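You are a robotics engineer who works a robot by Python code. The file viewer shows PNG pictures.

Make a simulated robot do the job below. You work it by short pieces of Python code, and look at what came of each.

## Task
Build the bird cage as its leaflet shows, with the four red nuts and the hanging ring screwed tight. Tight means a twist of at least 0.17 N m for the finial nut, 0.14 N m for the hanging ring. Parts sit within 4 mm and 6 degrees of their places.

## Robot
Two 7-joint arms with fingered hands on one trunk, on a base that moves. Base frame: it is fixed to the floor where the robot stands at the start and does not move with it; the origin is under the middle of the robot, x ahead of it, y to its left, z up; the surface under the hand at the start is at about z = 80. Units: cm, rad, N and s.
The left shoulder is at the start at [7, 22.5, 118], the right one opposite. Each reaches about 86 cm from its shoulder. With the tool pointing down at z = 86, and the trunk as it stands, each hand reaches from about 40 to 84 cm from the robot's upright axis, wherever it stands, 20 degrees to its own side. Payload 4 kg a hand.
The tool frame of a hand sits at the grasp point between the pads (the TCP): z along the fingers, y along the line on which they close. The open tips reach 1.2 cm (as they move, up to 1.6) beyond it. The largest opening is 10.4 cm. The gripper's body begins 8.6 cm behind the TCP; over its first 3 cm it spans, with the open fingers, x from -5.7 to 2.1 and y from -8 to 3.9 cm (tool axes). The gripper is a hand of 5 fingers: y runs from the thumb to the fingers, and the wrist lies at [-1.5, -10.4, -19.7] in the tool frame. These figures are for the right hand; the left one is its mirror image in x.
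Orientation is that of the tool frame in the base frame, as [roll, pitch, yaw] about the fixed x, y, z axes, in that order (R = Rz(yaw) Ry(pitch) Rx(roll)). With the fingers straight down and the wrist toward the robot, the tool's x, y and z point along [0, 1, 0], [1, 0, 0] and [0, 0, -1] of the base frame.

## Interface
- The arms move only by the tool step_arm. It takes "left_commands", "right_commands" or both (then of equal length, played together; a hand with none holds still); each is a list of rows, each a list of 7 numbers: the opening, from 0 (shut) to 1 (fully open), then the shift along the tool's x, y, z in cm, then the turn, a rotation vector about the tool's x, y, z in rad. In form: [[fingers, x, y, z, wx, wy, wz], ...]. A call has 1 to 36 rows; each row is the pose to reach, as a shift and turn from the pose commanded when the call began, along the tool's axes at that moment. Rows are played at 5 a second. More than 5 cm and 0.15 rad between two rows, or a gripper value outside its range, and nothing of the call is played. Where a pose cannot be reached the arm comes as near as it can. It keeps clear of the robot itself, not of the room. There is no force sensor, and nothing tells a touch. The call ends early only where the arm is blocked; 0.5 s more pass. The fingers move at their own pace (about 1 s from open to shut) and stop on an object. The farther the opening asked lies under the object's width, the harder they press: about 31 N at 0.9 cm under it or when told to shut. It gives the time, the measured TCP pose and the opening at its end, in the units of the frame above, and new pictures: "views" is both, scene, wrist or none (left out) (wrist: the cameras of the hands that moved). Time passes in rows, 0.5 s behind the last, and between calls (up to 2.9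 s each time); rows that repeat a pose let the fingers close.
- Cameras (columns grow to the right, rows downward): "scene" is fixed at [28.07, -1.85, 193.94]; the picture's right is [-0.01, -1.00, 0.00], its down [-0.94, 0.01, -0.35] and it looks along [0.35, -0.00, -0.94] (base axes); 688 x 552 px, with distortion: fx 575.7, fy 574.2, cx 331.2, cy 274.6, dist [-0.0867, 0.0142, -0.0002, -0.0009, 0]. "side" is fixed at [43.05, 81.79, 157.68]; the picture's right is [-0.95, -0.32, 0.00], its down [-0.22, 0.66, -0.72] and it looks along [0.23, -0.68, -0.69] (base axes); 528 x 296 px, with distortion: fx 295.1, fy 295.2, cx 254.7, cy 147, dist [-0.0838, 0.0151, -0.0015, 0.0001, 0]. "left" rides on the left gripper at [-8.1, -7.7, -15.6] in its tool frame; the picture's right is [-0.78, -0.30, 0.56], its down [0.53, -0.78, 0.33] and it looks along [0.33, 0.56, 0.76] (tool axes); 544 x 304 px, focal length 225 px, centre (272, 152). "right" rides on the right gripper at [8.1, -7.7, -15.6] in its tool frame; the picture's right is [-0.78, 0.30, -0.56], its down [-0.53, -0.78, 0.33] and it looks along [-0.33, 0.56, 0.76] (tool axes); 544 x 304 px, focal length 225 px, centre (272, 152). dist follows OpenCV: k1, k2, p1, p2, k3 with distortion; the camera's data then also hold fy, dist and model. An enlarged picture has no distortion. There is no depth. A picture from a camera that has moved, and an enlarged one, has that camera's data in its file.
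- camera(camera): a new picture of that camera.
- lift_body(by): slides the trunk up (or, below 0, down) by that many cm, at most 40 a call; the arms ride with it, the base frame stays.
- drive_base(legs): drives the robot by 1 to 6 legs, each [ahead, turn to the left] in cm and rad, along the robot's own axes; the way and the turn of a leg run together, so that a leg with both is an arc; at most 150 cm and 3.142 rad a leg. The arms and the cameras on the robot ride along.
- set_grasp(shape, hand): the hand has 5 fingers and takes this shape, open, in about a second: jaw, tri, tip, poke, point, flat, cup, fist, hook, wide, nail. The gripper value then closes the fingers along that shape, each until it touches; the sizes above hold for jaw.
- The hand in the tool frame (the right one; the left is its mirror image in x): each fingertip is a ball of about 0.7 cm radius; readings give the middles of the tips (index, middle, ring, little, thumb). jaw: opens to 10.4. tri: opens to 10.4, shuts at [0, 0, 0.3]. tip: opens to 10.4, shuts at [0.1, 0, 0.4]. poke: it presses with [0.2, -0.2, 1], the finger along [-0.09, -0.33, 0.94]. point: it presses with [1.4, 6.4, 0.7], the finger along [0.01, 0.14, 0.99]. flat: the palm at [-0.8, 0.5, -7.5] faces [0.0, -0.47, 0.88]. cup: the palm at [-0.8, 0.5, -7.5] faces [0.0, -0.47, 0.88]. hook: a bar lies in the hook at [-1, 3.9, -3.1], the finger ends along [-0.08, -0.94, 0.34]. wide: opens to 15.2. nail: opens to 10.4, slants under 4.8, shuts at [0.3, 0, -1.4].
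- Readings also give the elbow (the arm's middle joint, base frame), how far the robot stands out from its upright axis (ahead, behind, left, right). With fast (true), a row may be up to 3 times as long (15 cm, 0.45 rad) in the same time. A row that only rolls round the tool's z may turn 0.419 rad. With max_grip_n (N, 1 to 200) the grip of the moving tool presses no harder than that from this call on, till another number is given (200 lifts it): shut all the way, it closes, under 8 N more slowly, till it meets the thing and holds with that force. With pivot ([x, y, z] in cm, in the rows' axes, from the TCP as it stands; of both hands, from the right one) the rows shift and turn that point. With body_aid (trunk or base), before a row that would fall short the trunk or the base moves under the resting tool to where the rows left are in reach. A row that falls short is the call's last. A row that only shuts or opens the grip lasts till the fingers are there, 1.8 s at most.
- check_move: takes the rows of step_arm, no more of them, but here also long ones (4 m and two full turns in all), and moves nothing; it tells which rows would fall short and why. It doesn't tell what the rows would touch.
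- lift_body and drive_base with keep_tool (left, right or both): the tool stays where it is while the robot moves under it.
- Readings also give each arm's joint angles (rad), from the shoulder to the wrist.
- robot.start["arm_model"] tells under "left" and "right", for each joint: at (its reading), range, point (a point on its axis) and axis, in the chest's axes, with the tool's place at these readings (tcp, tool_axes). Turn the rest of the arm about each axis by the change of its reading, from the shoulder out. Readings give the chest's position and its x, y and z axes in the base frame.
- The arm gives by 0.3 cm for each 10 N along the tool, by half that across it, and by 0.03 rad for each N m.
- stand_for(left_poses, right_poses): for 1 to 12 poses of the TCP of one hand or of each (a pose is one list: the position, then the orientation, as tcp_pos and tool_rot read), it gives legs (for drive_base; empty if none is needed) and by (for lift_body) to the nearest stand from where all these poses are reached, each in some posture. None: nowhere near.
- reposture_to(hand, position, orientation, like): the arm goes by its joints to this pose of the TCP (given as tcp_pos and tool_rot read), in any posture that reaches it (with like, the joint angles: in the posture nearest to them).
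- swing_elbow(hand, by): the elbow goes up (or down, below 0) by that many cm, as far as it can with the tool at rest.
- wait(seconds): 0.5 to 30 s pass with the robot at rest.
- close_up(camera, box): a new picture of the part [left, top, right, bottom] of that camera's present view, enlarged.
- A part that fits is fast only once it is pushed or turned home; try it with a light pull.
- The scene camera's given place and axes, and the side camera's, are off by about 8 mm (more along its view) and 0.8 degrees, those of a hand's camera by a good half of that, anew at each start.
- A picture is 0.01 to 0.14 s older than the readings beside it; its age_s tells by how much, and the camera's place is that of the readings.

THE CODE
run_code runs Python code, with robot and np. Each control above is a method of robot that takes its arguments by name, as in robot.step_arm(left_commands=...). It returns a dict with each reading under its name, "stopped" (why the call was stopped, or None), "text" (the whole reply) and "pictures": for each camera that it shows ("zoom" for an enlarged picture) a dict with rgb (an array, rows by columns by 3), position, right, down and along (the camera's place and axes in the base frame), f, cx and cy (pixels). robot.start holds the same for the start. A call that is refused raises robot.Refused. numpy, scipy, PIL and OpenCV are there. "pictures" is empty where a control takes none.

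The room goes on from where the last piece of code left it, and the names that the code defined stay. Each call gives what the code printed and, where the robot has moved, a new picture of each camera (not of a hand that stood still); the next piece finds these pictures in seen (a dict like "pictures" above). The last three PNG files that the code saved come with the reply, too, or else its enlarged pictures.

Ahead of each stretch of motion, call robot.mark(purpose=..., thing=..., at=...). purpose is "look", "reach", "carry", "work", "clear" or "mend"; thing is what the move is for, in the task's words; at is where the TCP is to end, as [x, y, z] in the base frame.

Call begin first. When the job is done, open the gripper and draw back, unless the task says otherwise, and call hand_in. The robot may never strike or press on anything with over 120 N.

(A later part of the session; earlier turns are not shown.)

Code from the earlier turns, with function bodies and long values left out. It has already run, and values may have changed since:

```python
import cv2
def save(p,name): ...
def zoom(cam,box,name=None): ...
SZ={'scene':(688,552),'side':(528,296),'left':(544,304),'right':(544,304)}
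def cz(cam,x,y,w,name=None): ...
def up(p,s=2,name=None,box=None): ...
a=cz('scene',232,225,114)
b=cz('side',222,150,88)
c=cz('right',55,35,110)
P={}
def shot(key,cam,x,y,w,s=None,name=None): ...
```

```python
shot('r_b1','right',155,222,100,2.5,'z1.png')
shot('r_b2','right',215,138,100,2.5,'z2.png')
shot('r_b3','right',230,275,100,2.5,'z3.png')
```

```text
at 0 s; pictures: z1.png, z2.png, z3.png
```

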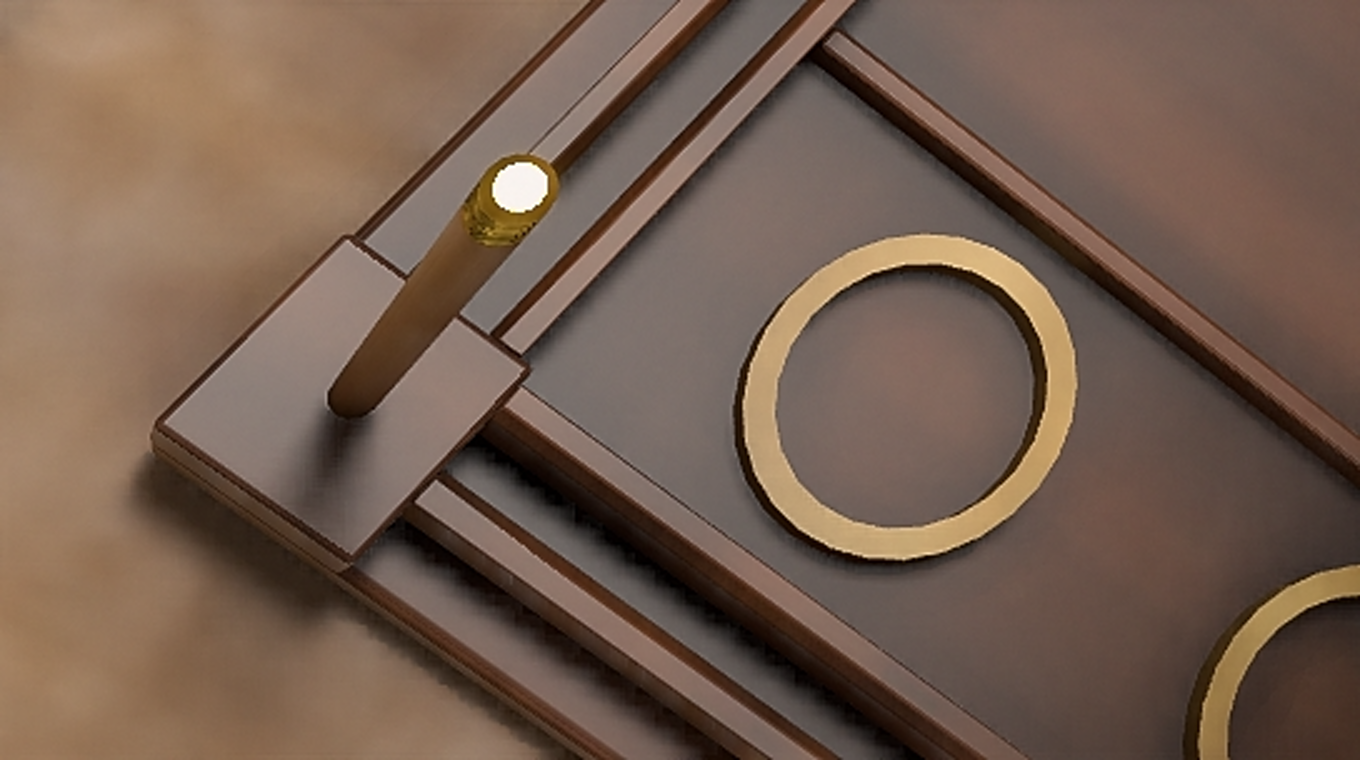

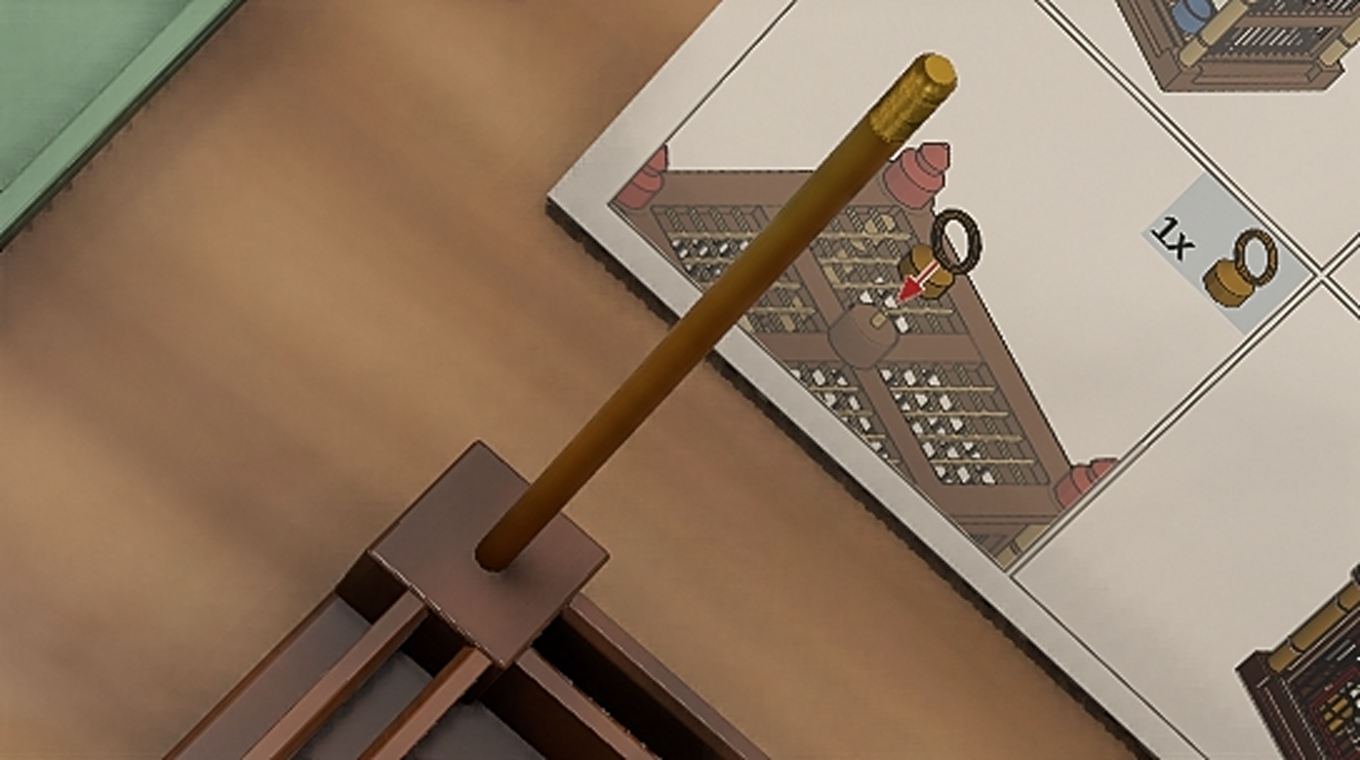

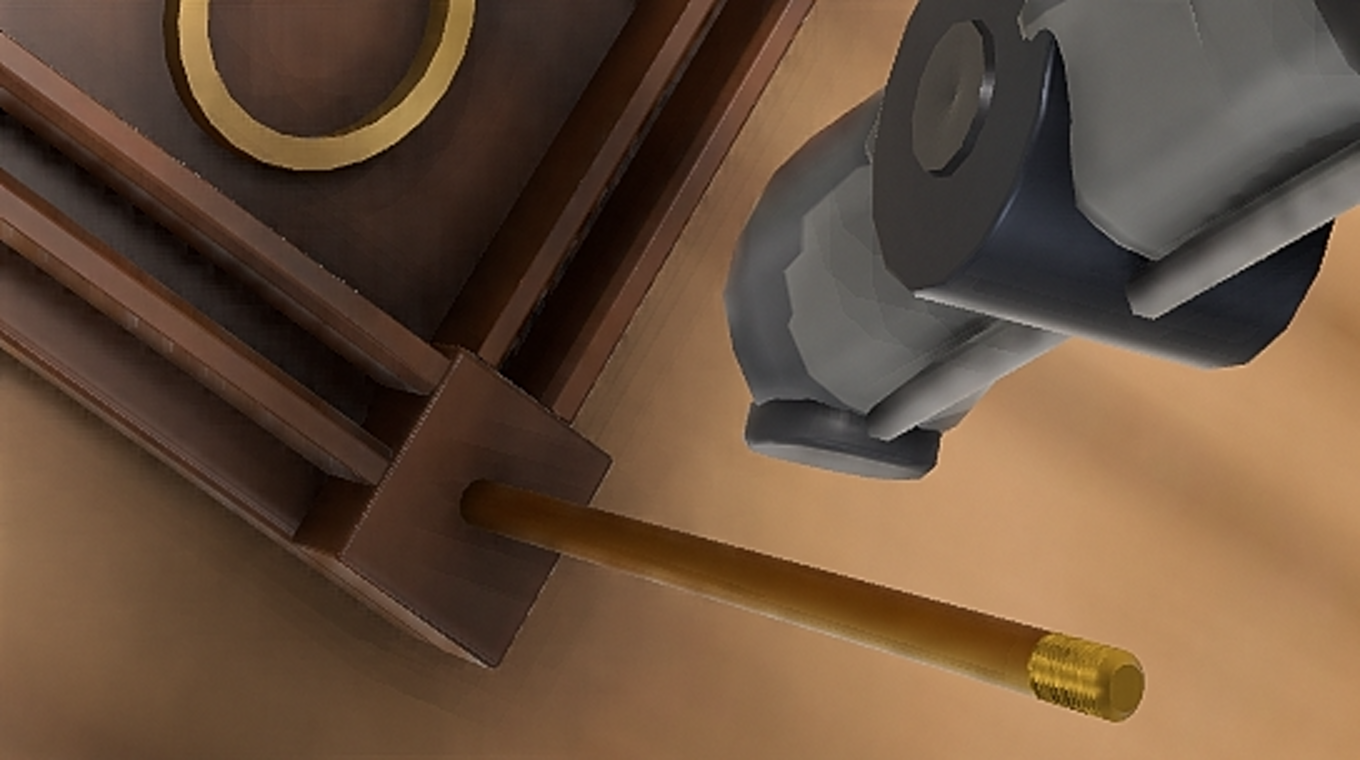

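```python
shot('s_posts','scene',315,235,114,2,'z1.png')
shot('r_posts','right',145,68,170,2.5,'z2.png')
shot('d_posts','side',250,112,88,2.5,'z3.png')
```

```text
at 0 s; pictures: z1.png, z2.png, z3.png
```

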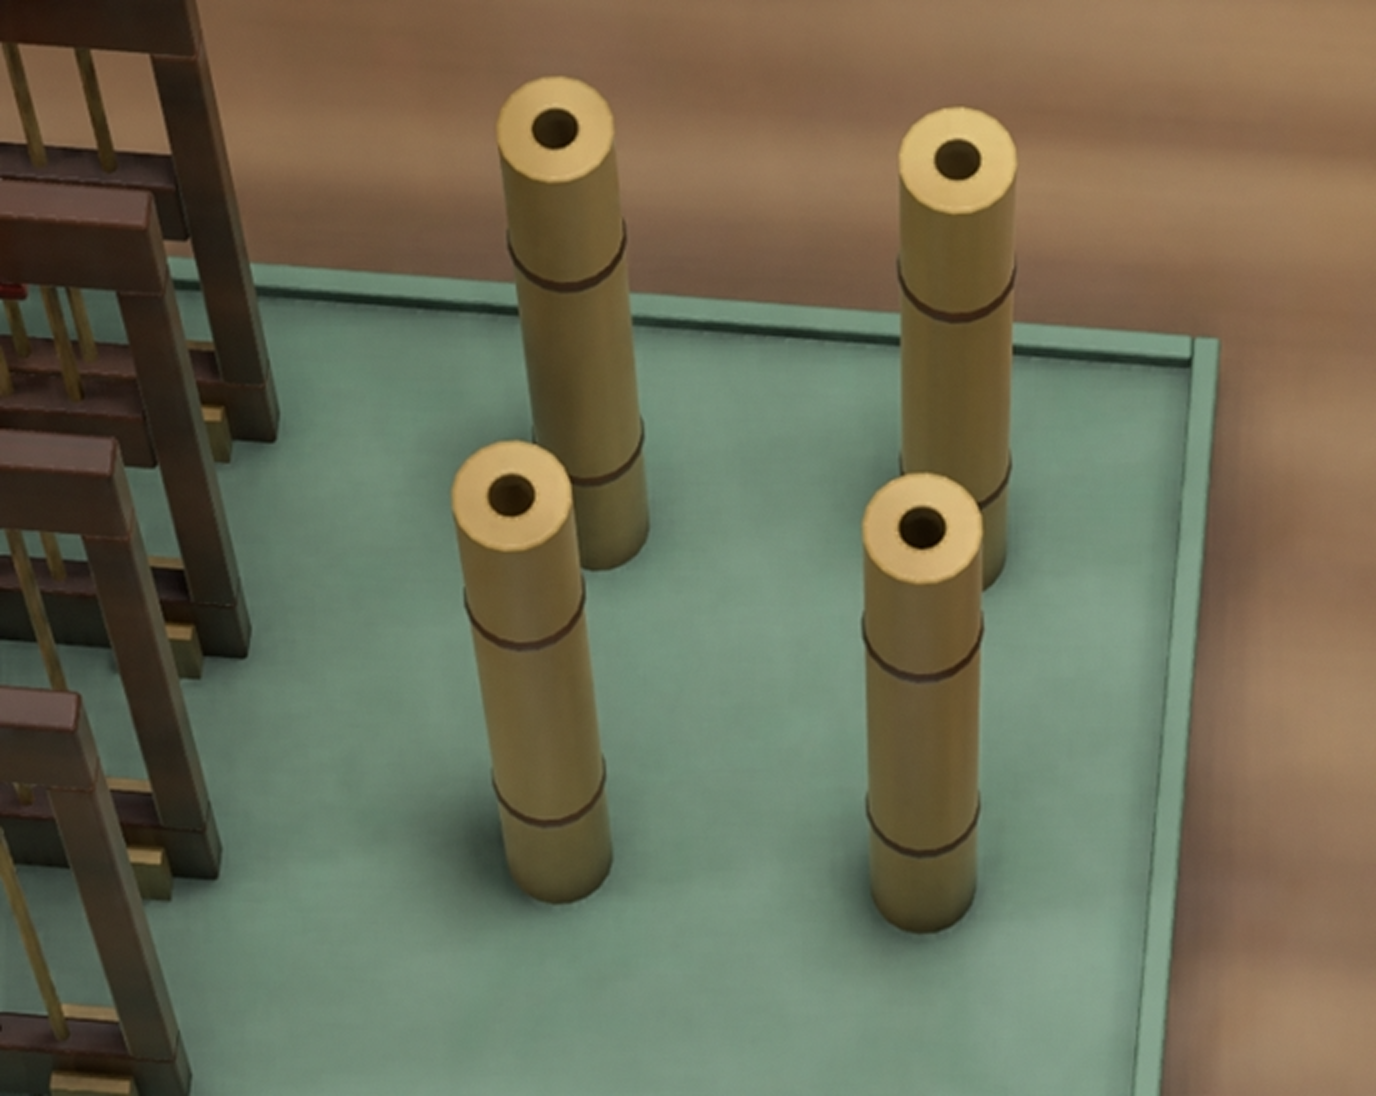

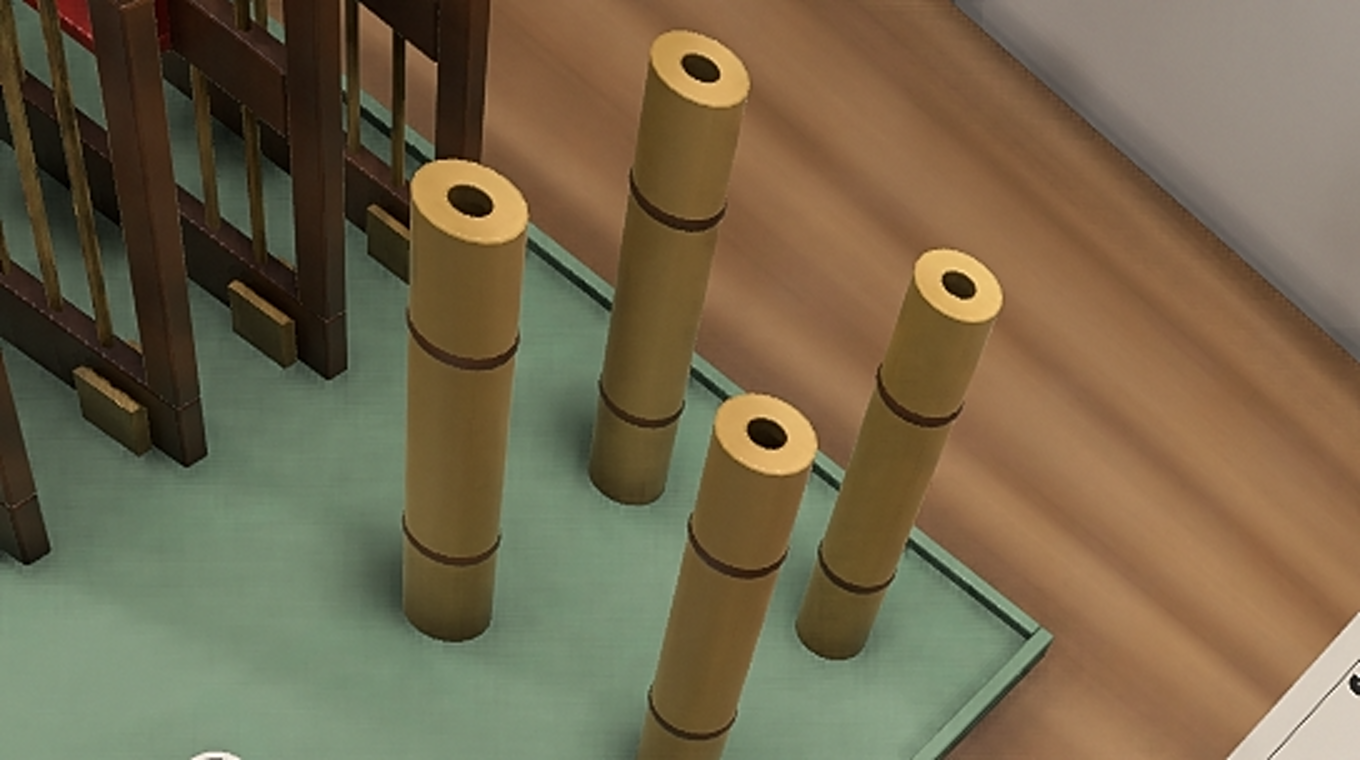

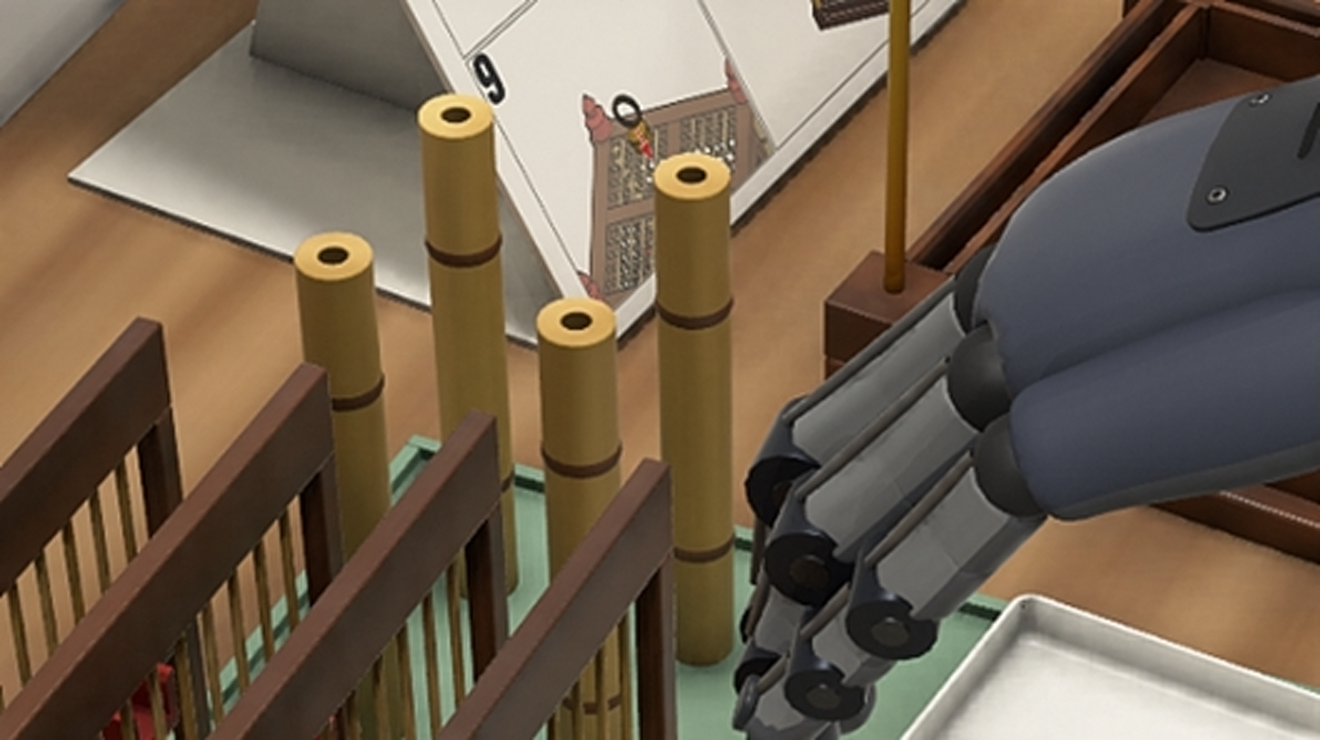

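```python
shot('s_roof','scene',146,252,130,2,'z1.png')
shot('l_roof','left',298,165,150,2.5,'z2.png')
shot('d_roof','side',200,213,130,2.5,'z3.png')
```

```text
at 0 s; pictures: z1.png, z2.png, z3.png
```

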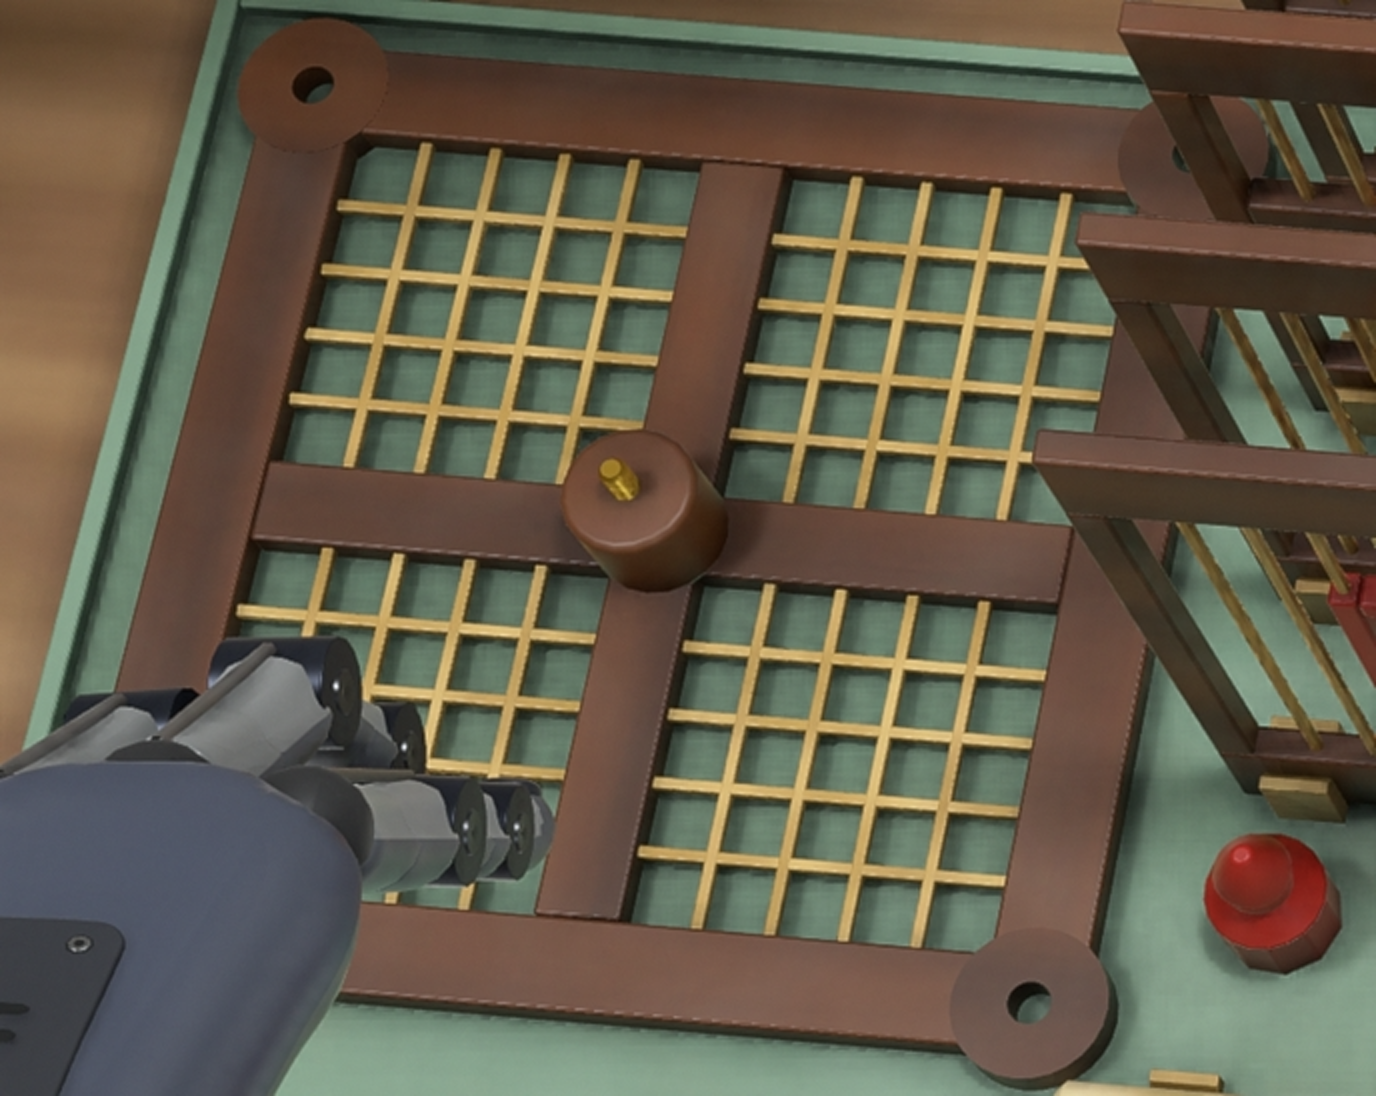

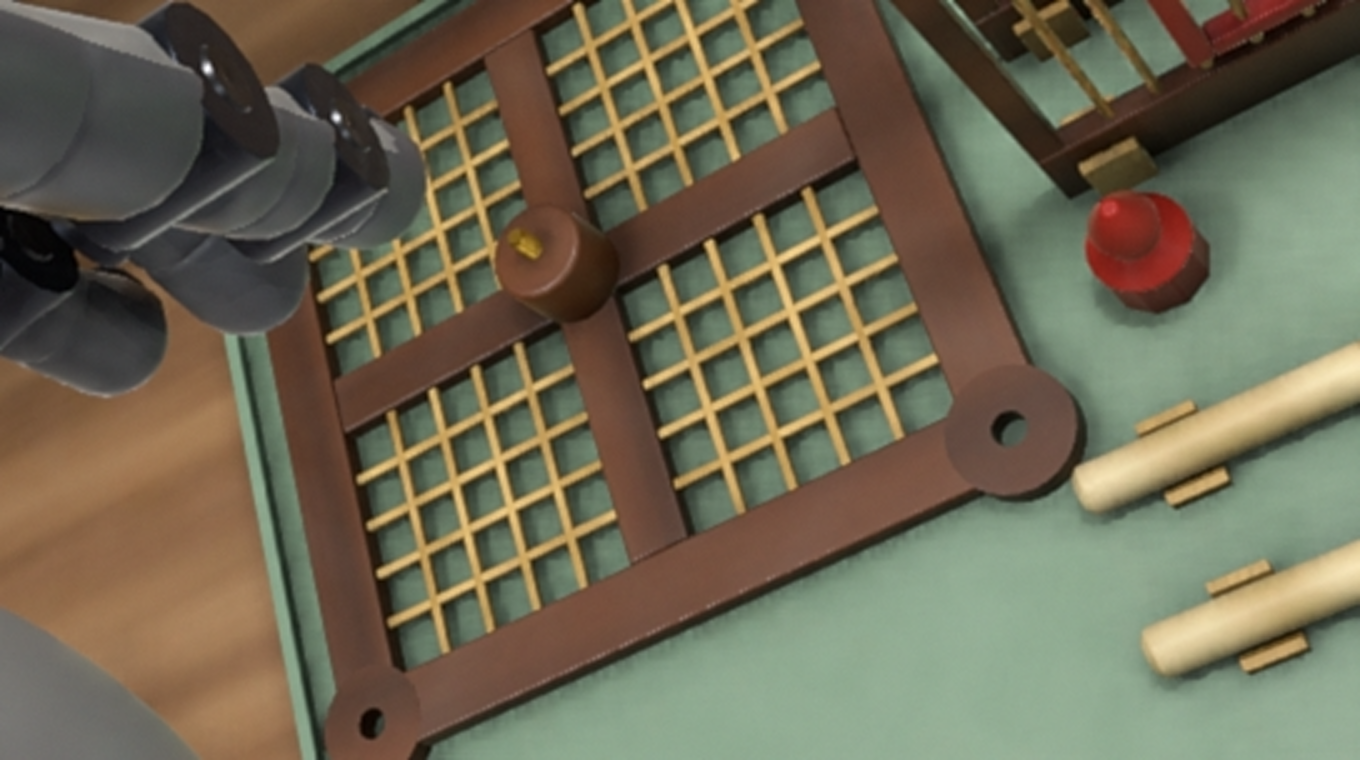

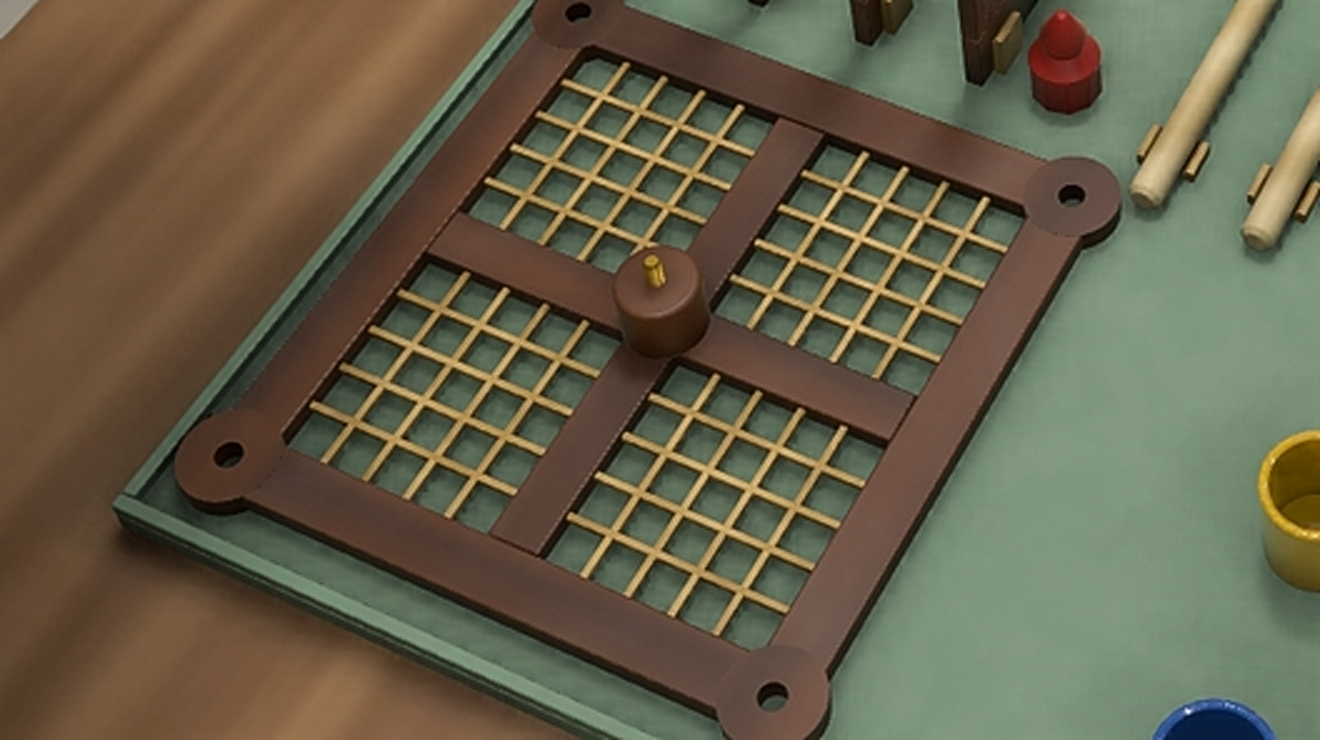

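```python
shot('s_tray','scene',305,332,130,2,'z1.png')
shot('l_tray','left',480,110,190,2.5,'z2.png')
shot('r_tray','right',85,165,190,2.5,'z3.png')
```

```text
at 0 s; pictures: z1.png, z2.png, z3.png
```

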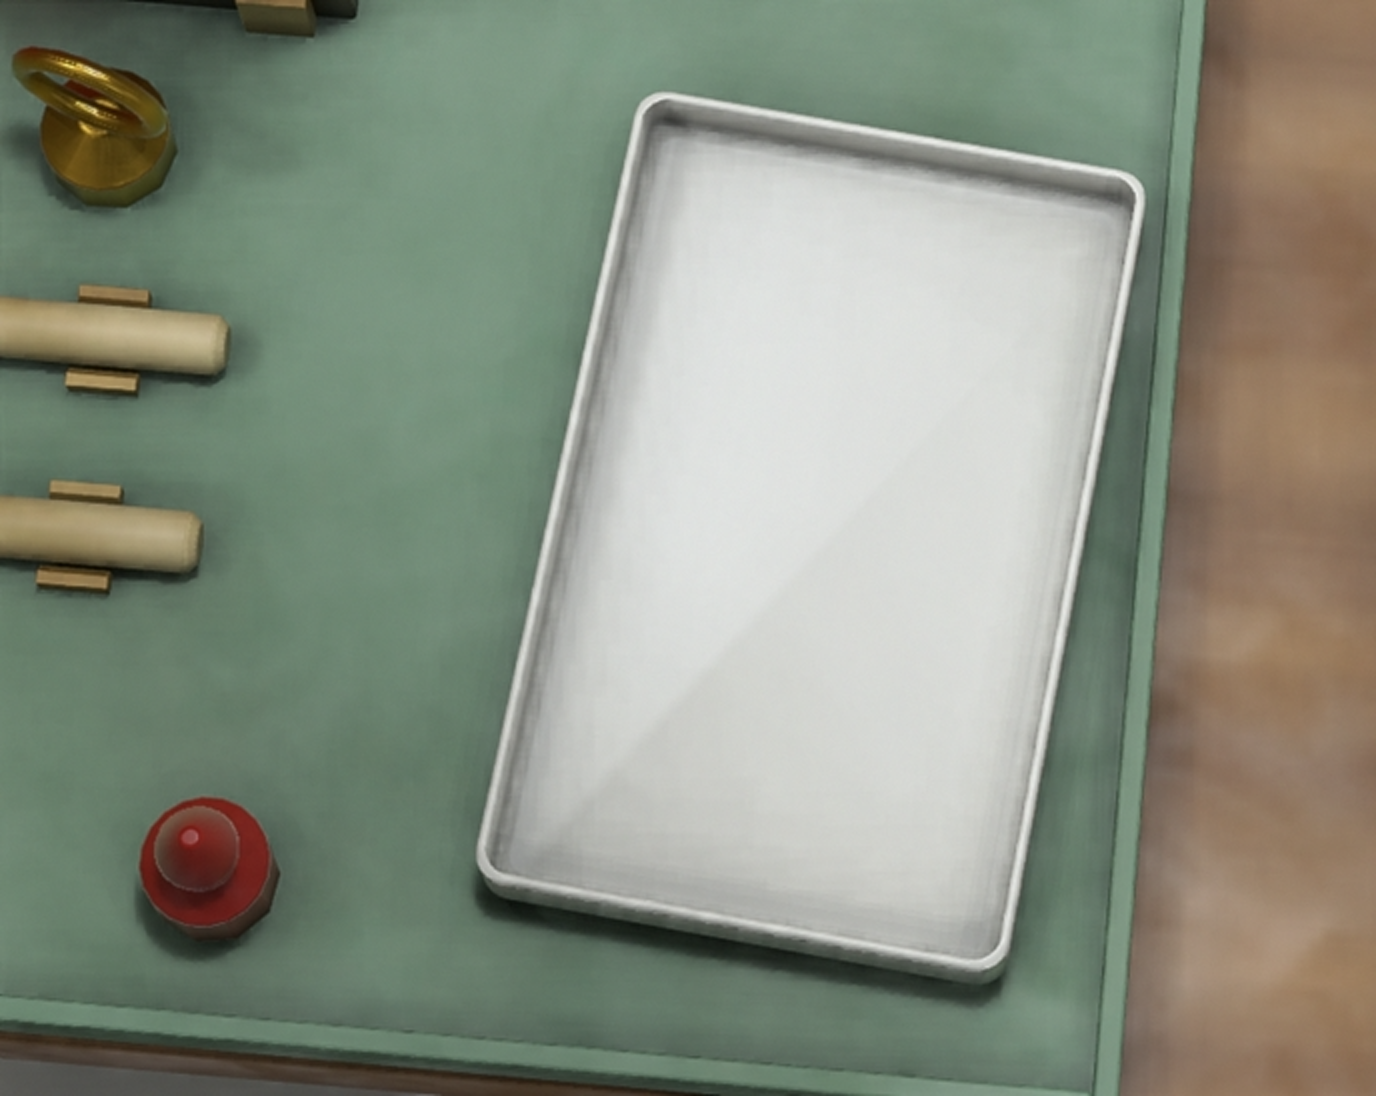

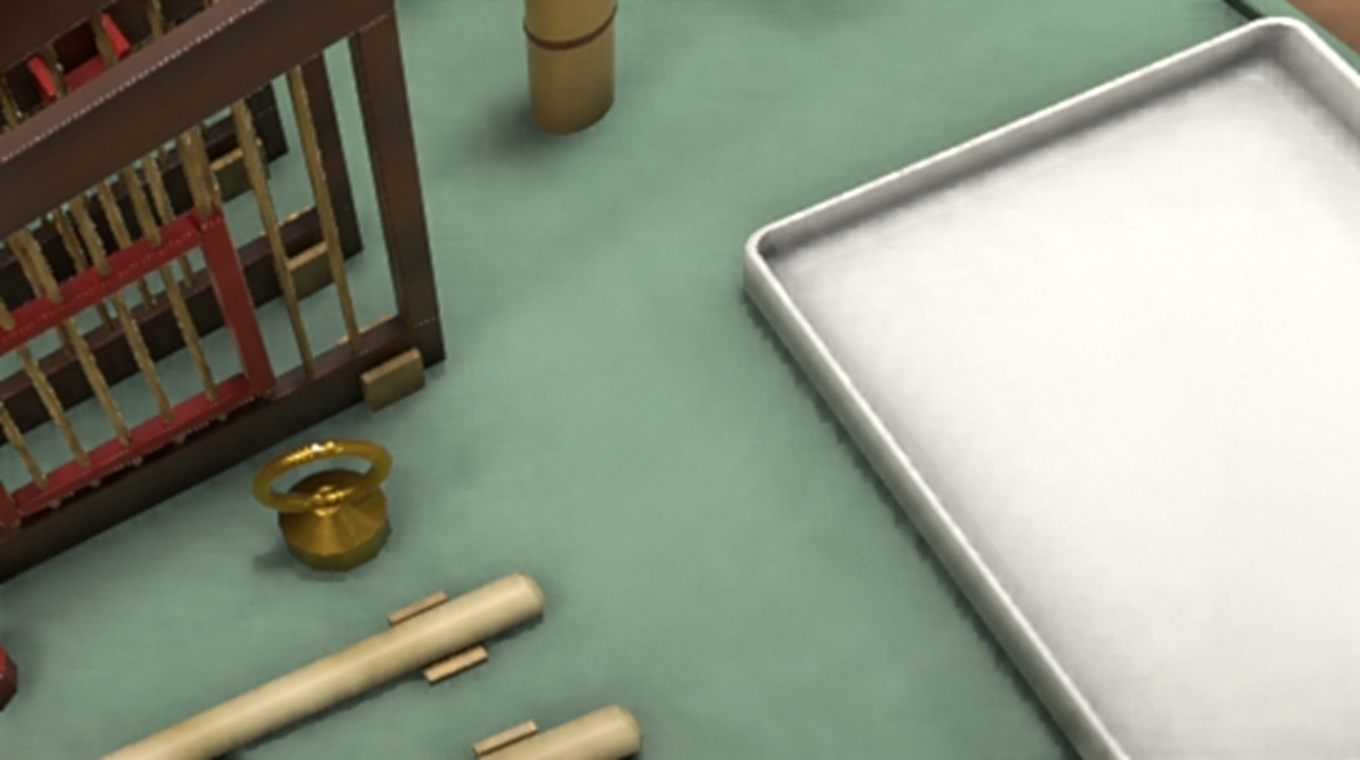

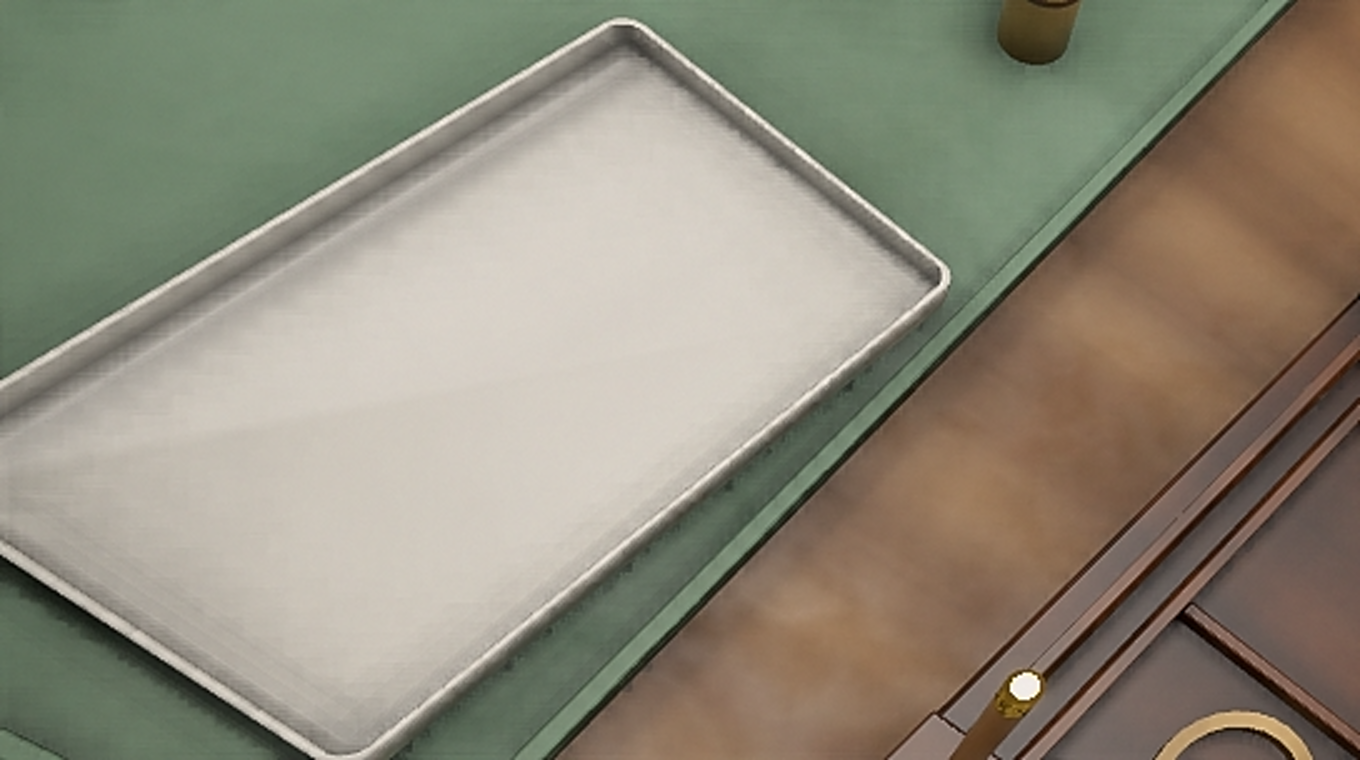

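```python
shot('s_nuts','scene',220,322,130,2,'z1.png')
shot('l_cups','left',345,220,170,2.5,'z2.png')
shot('d_cups','side',265,220,160,2.5,'z3.png')
```

```text
at 0 s; pictures: z1.png, z2.png, z3.png
```

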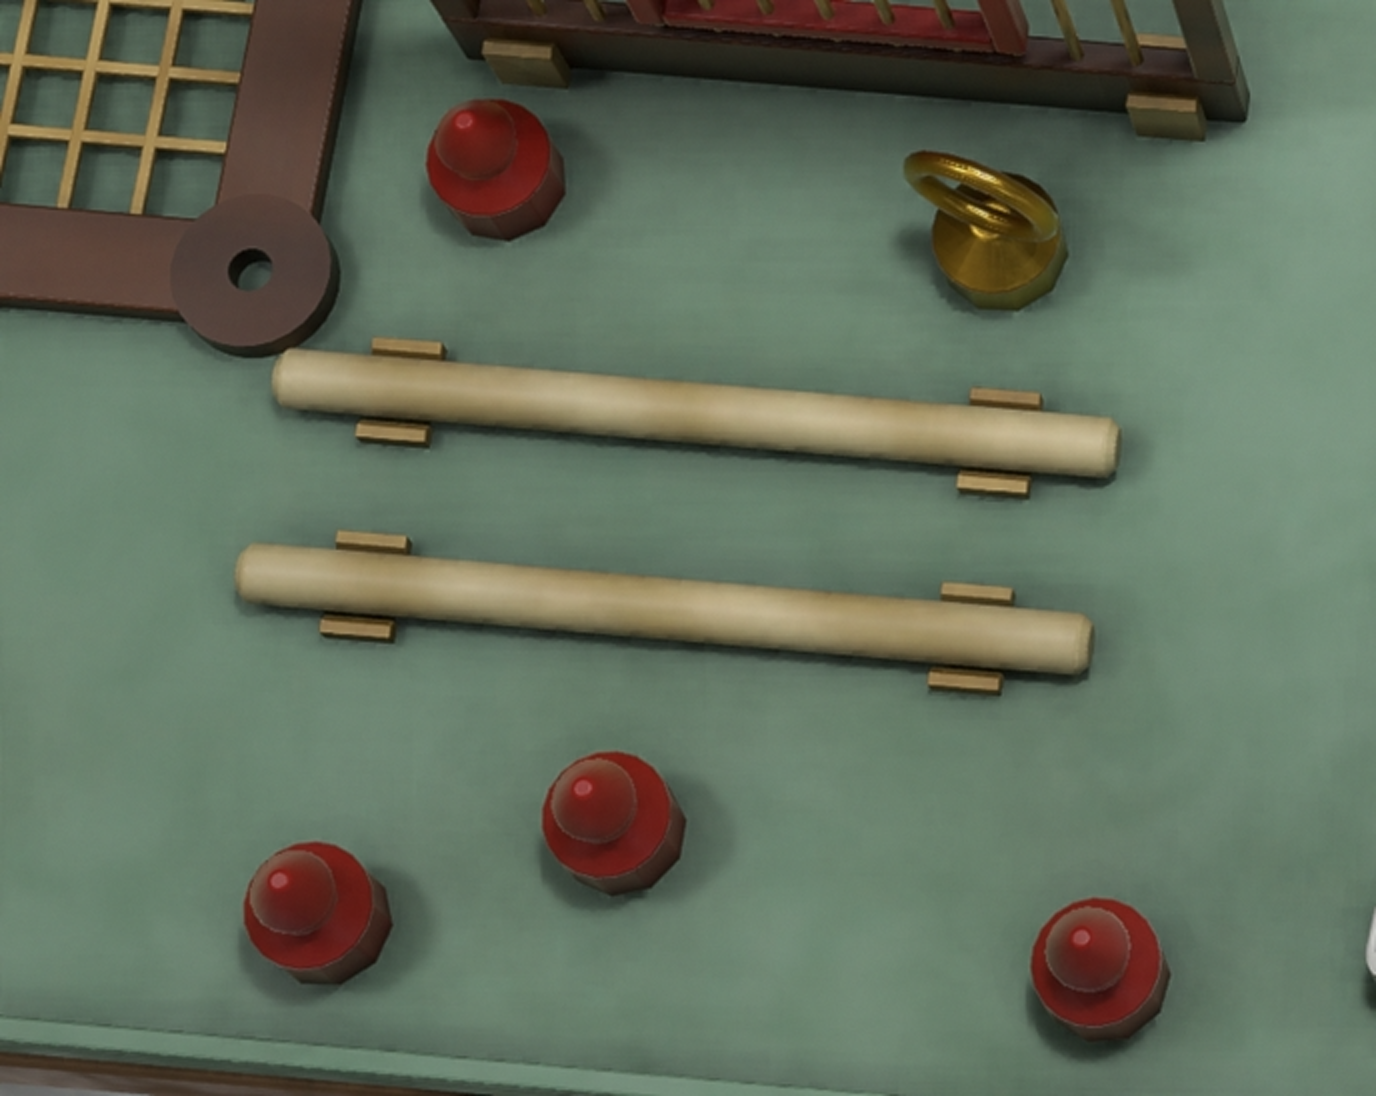

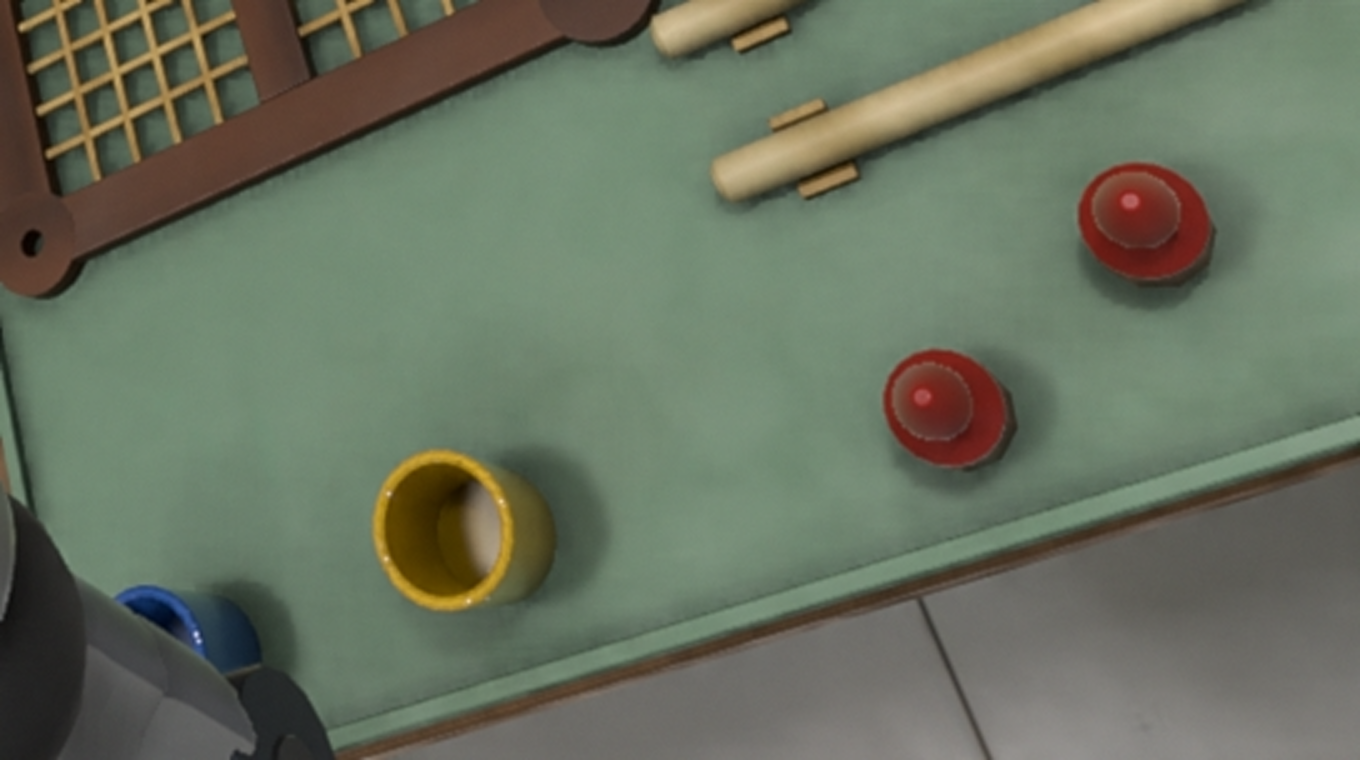

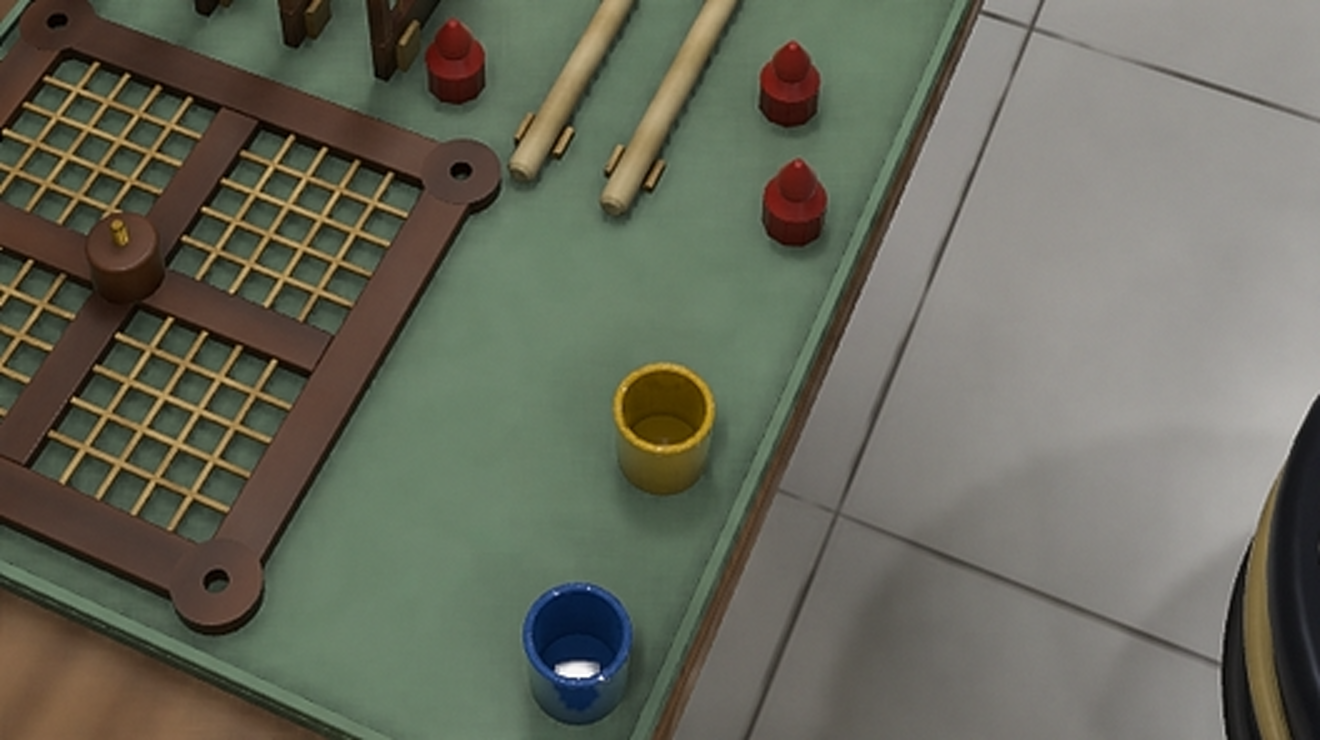

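```python
shot('d_rods','side',285,72,88,2.5,'z1.png')
shot('l_pan','left',350,62,215,2.5,'z2.png')
shot('d_pan','side',220,135,120,2.5,'z3.png')
```

```text
at 0 s; pictures: z1.png, z2.png, z3.png
```

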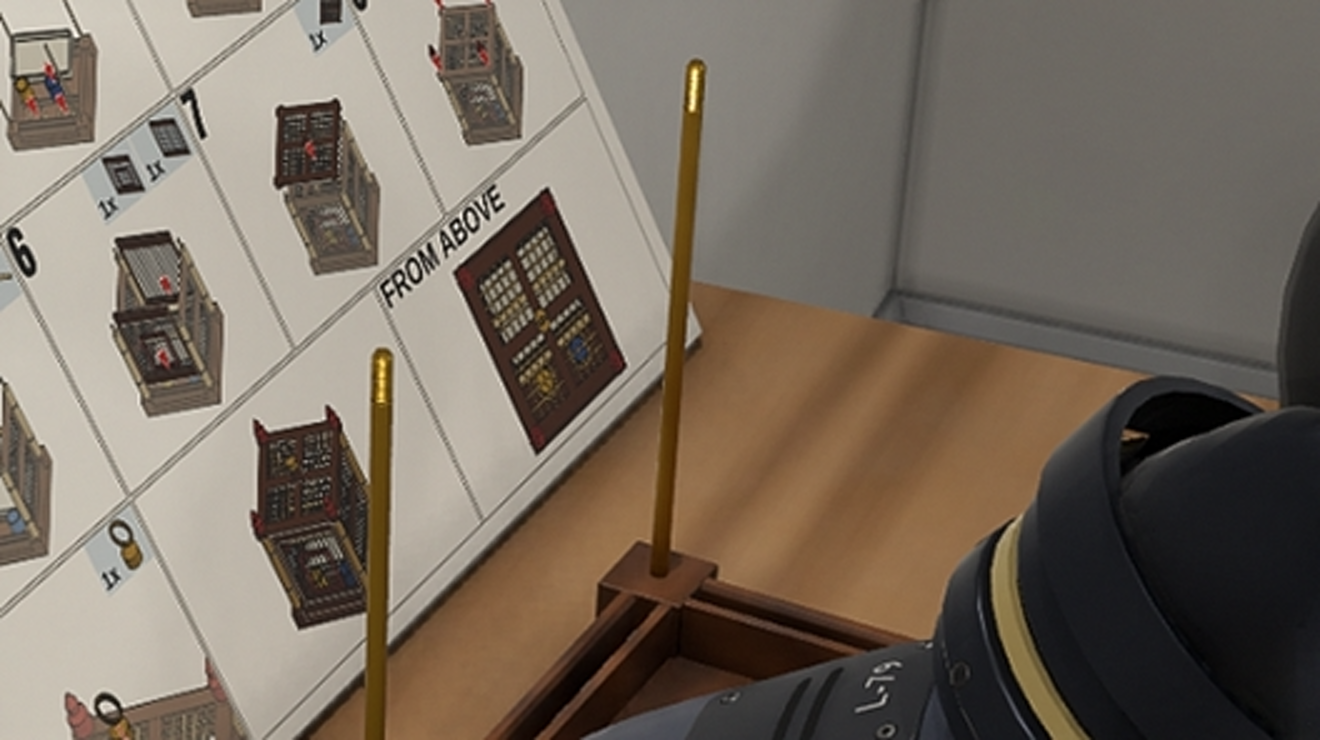

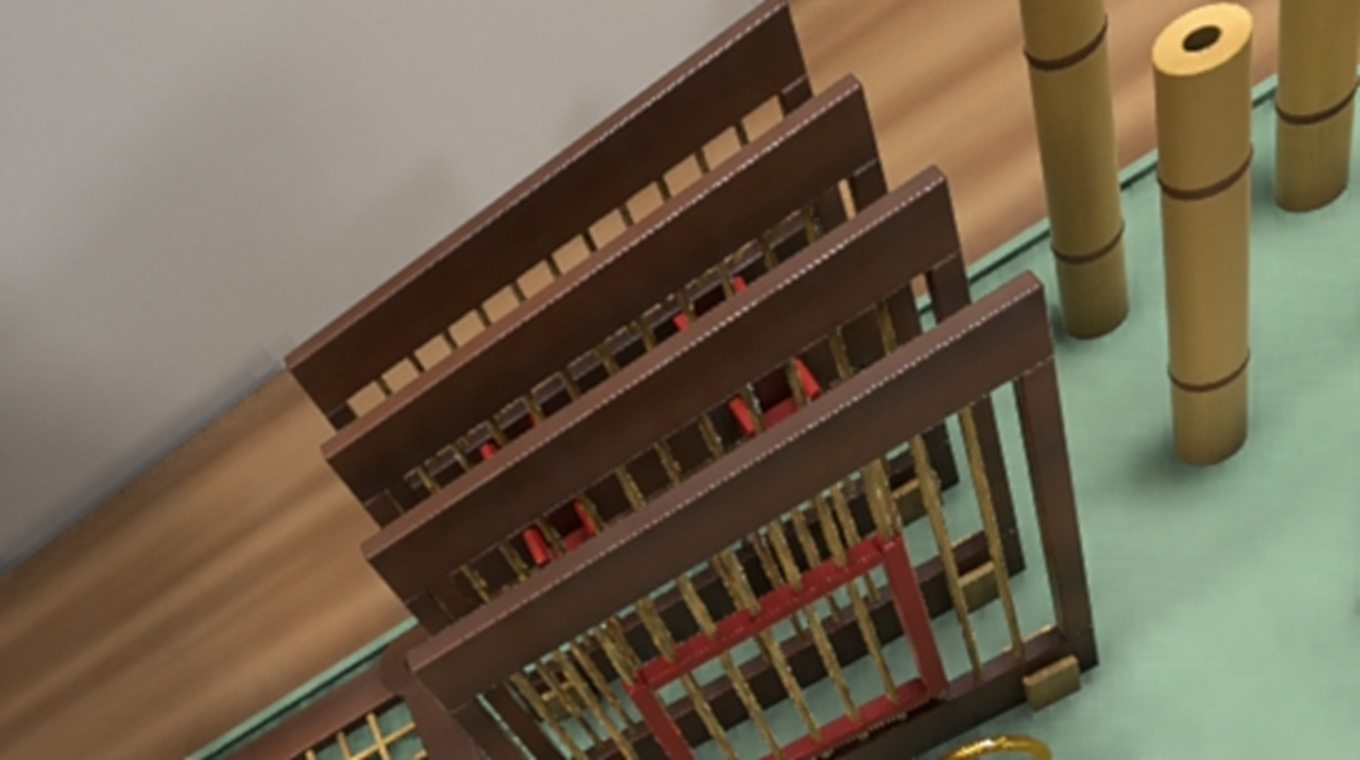

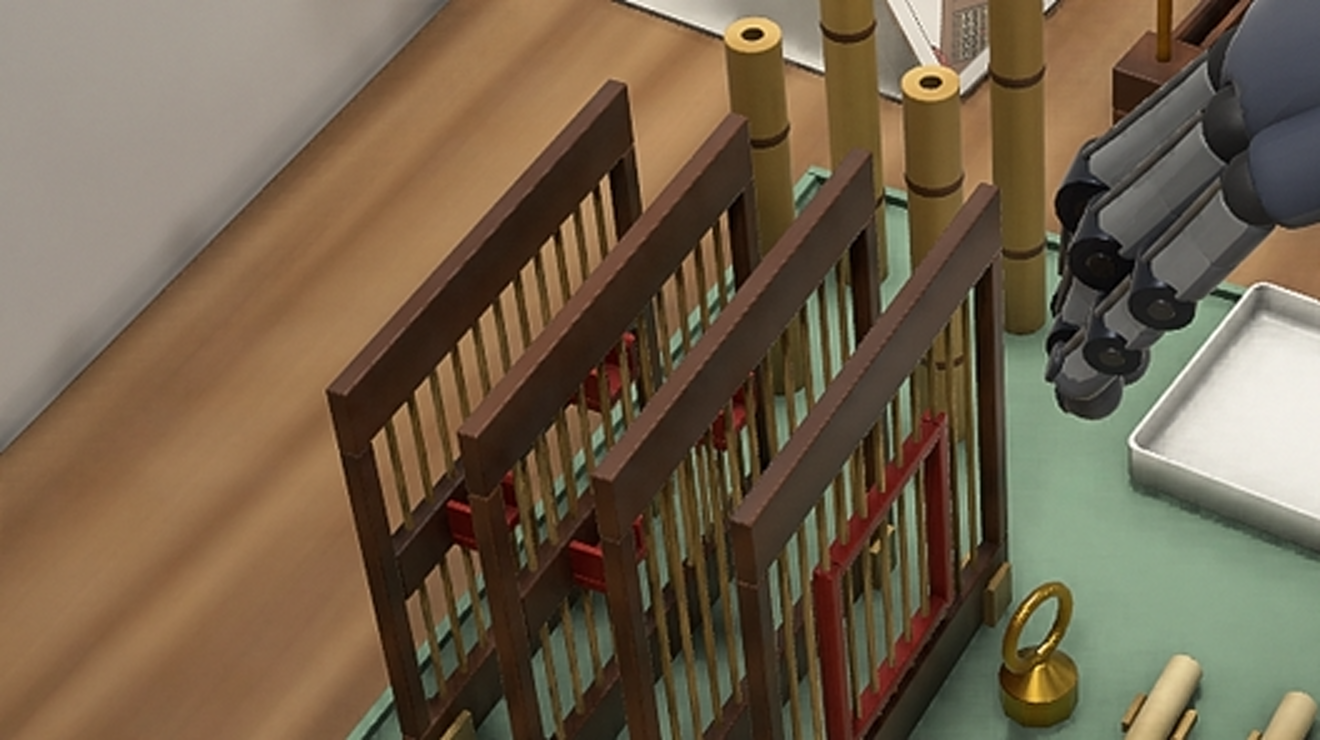

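```python
shot('s_pan','scene',228,232,135,2,'z1.png')
shot('r_b4','right',280,200,100,2.5,'z2.png')
shot('s_b4','scene',545,262,114,2,'z3.png')
```

```text
at 0 s; pictures: z1.png, z2.png, z3.png
```

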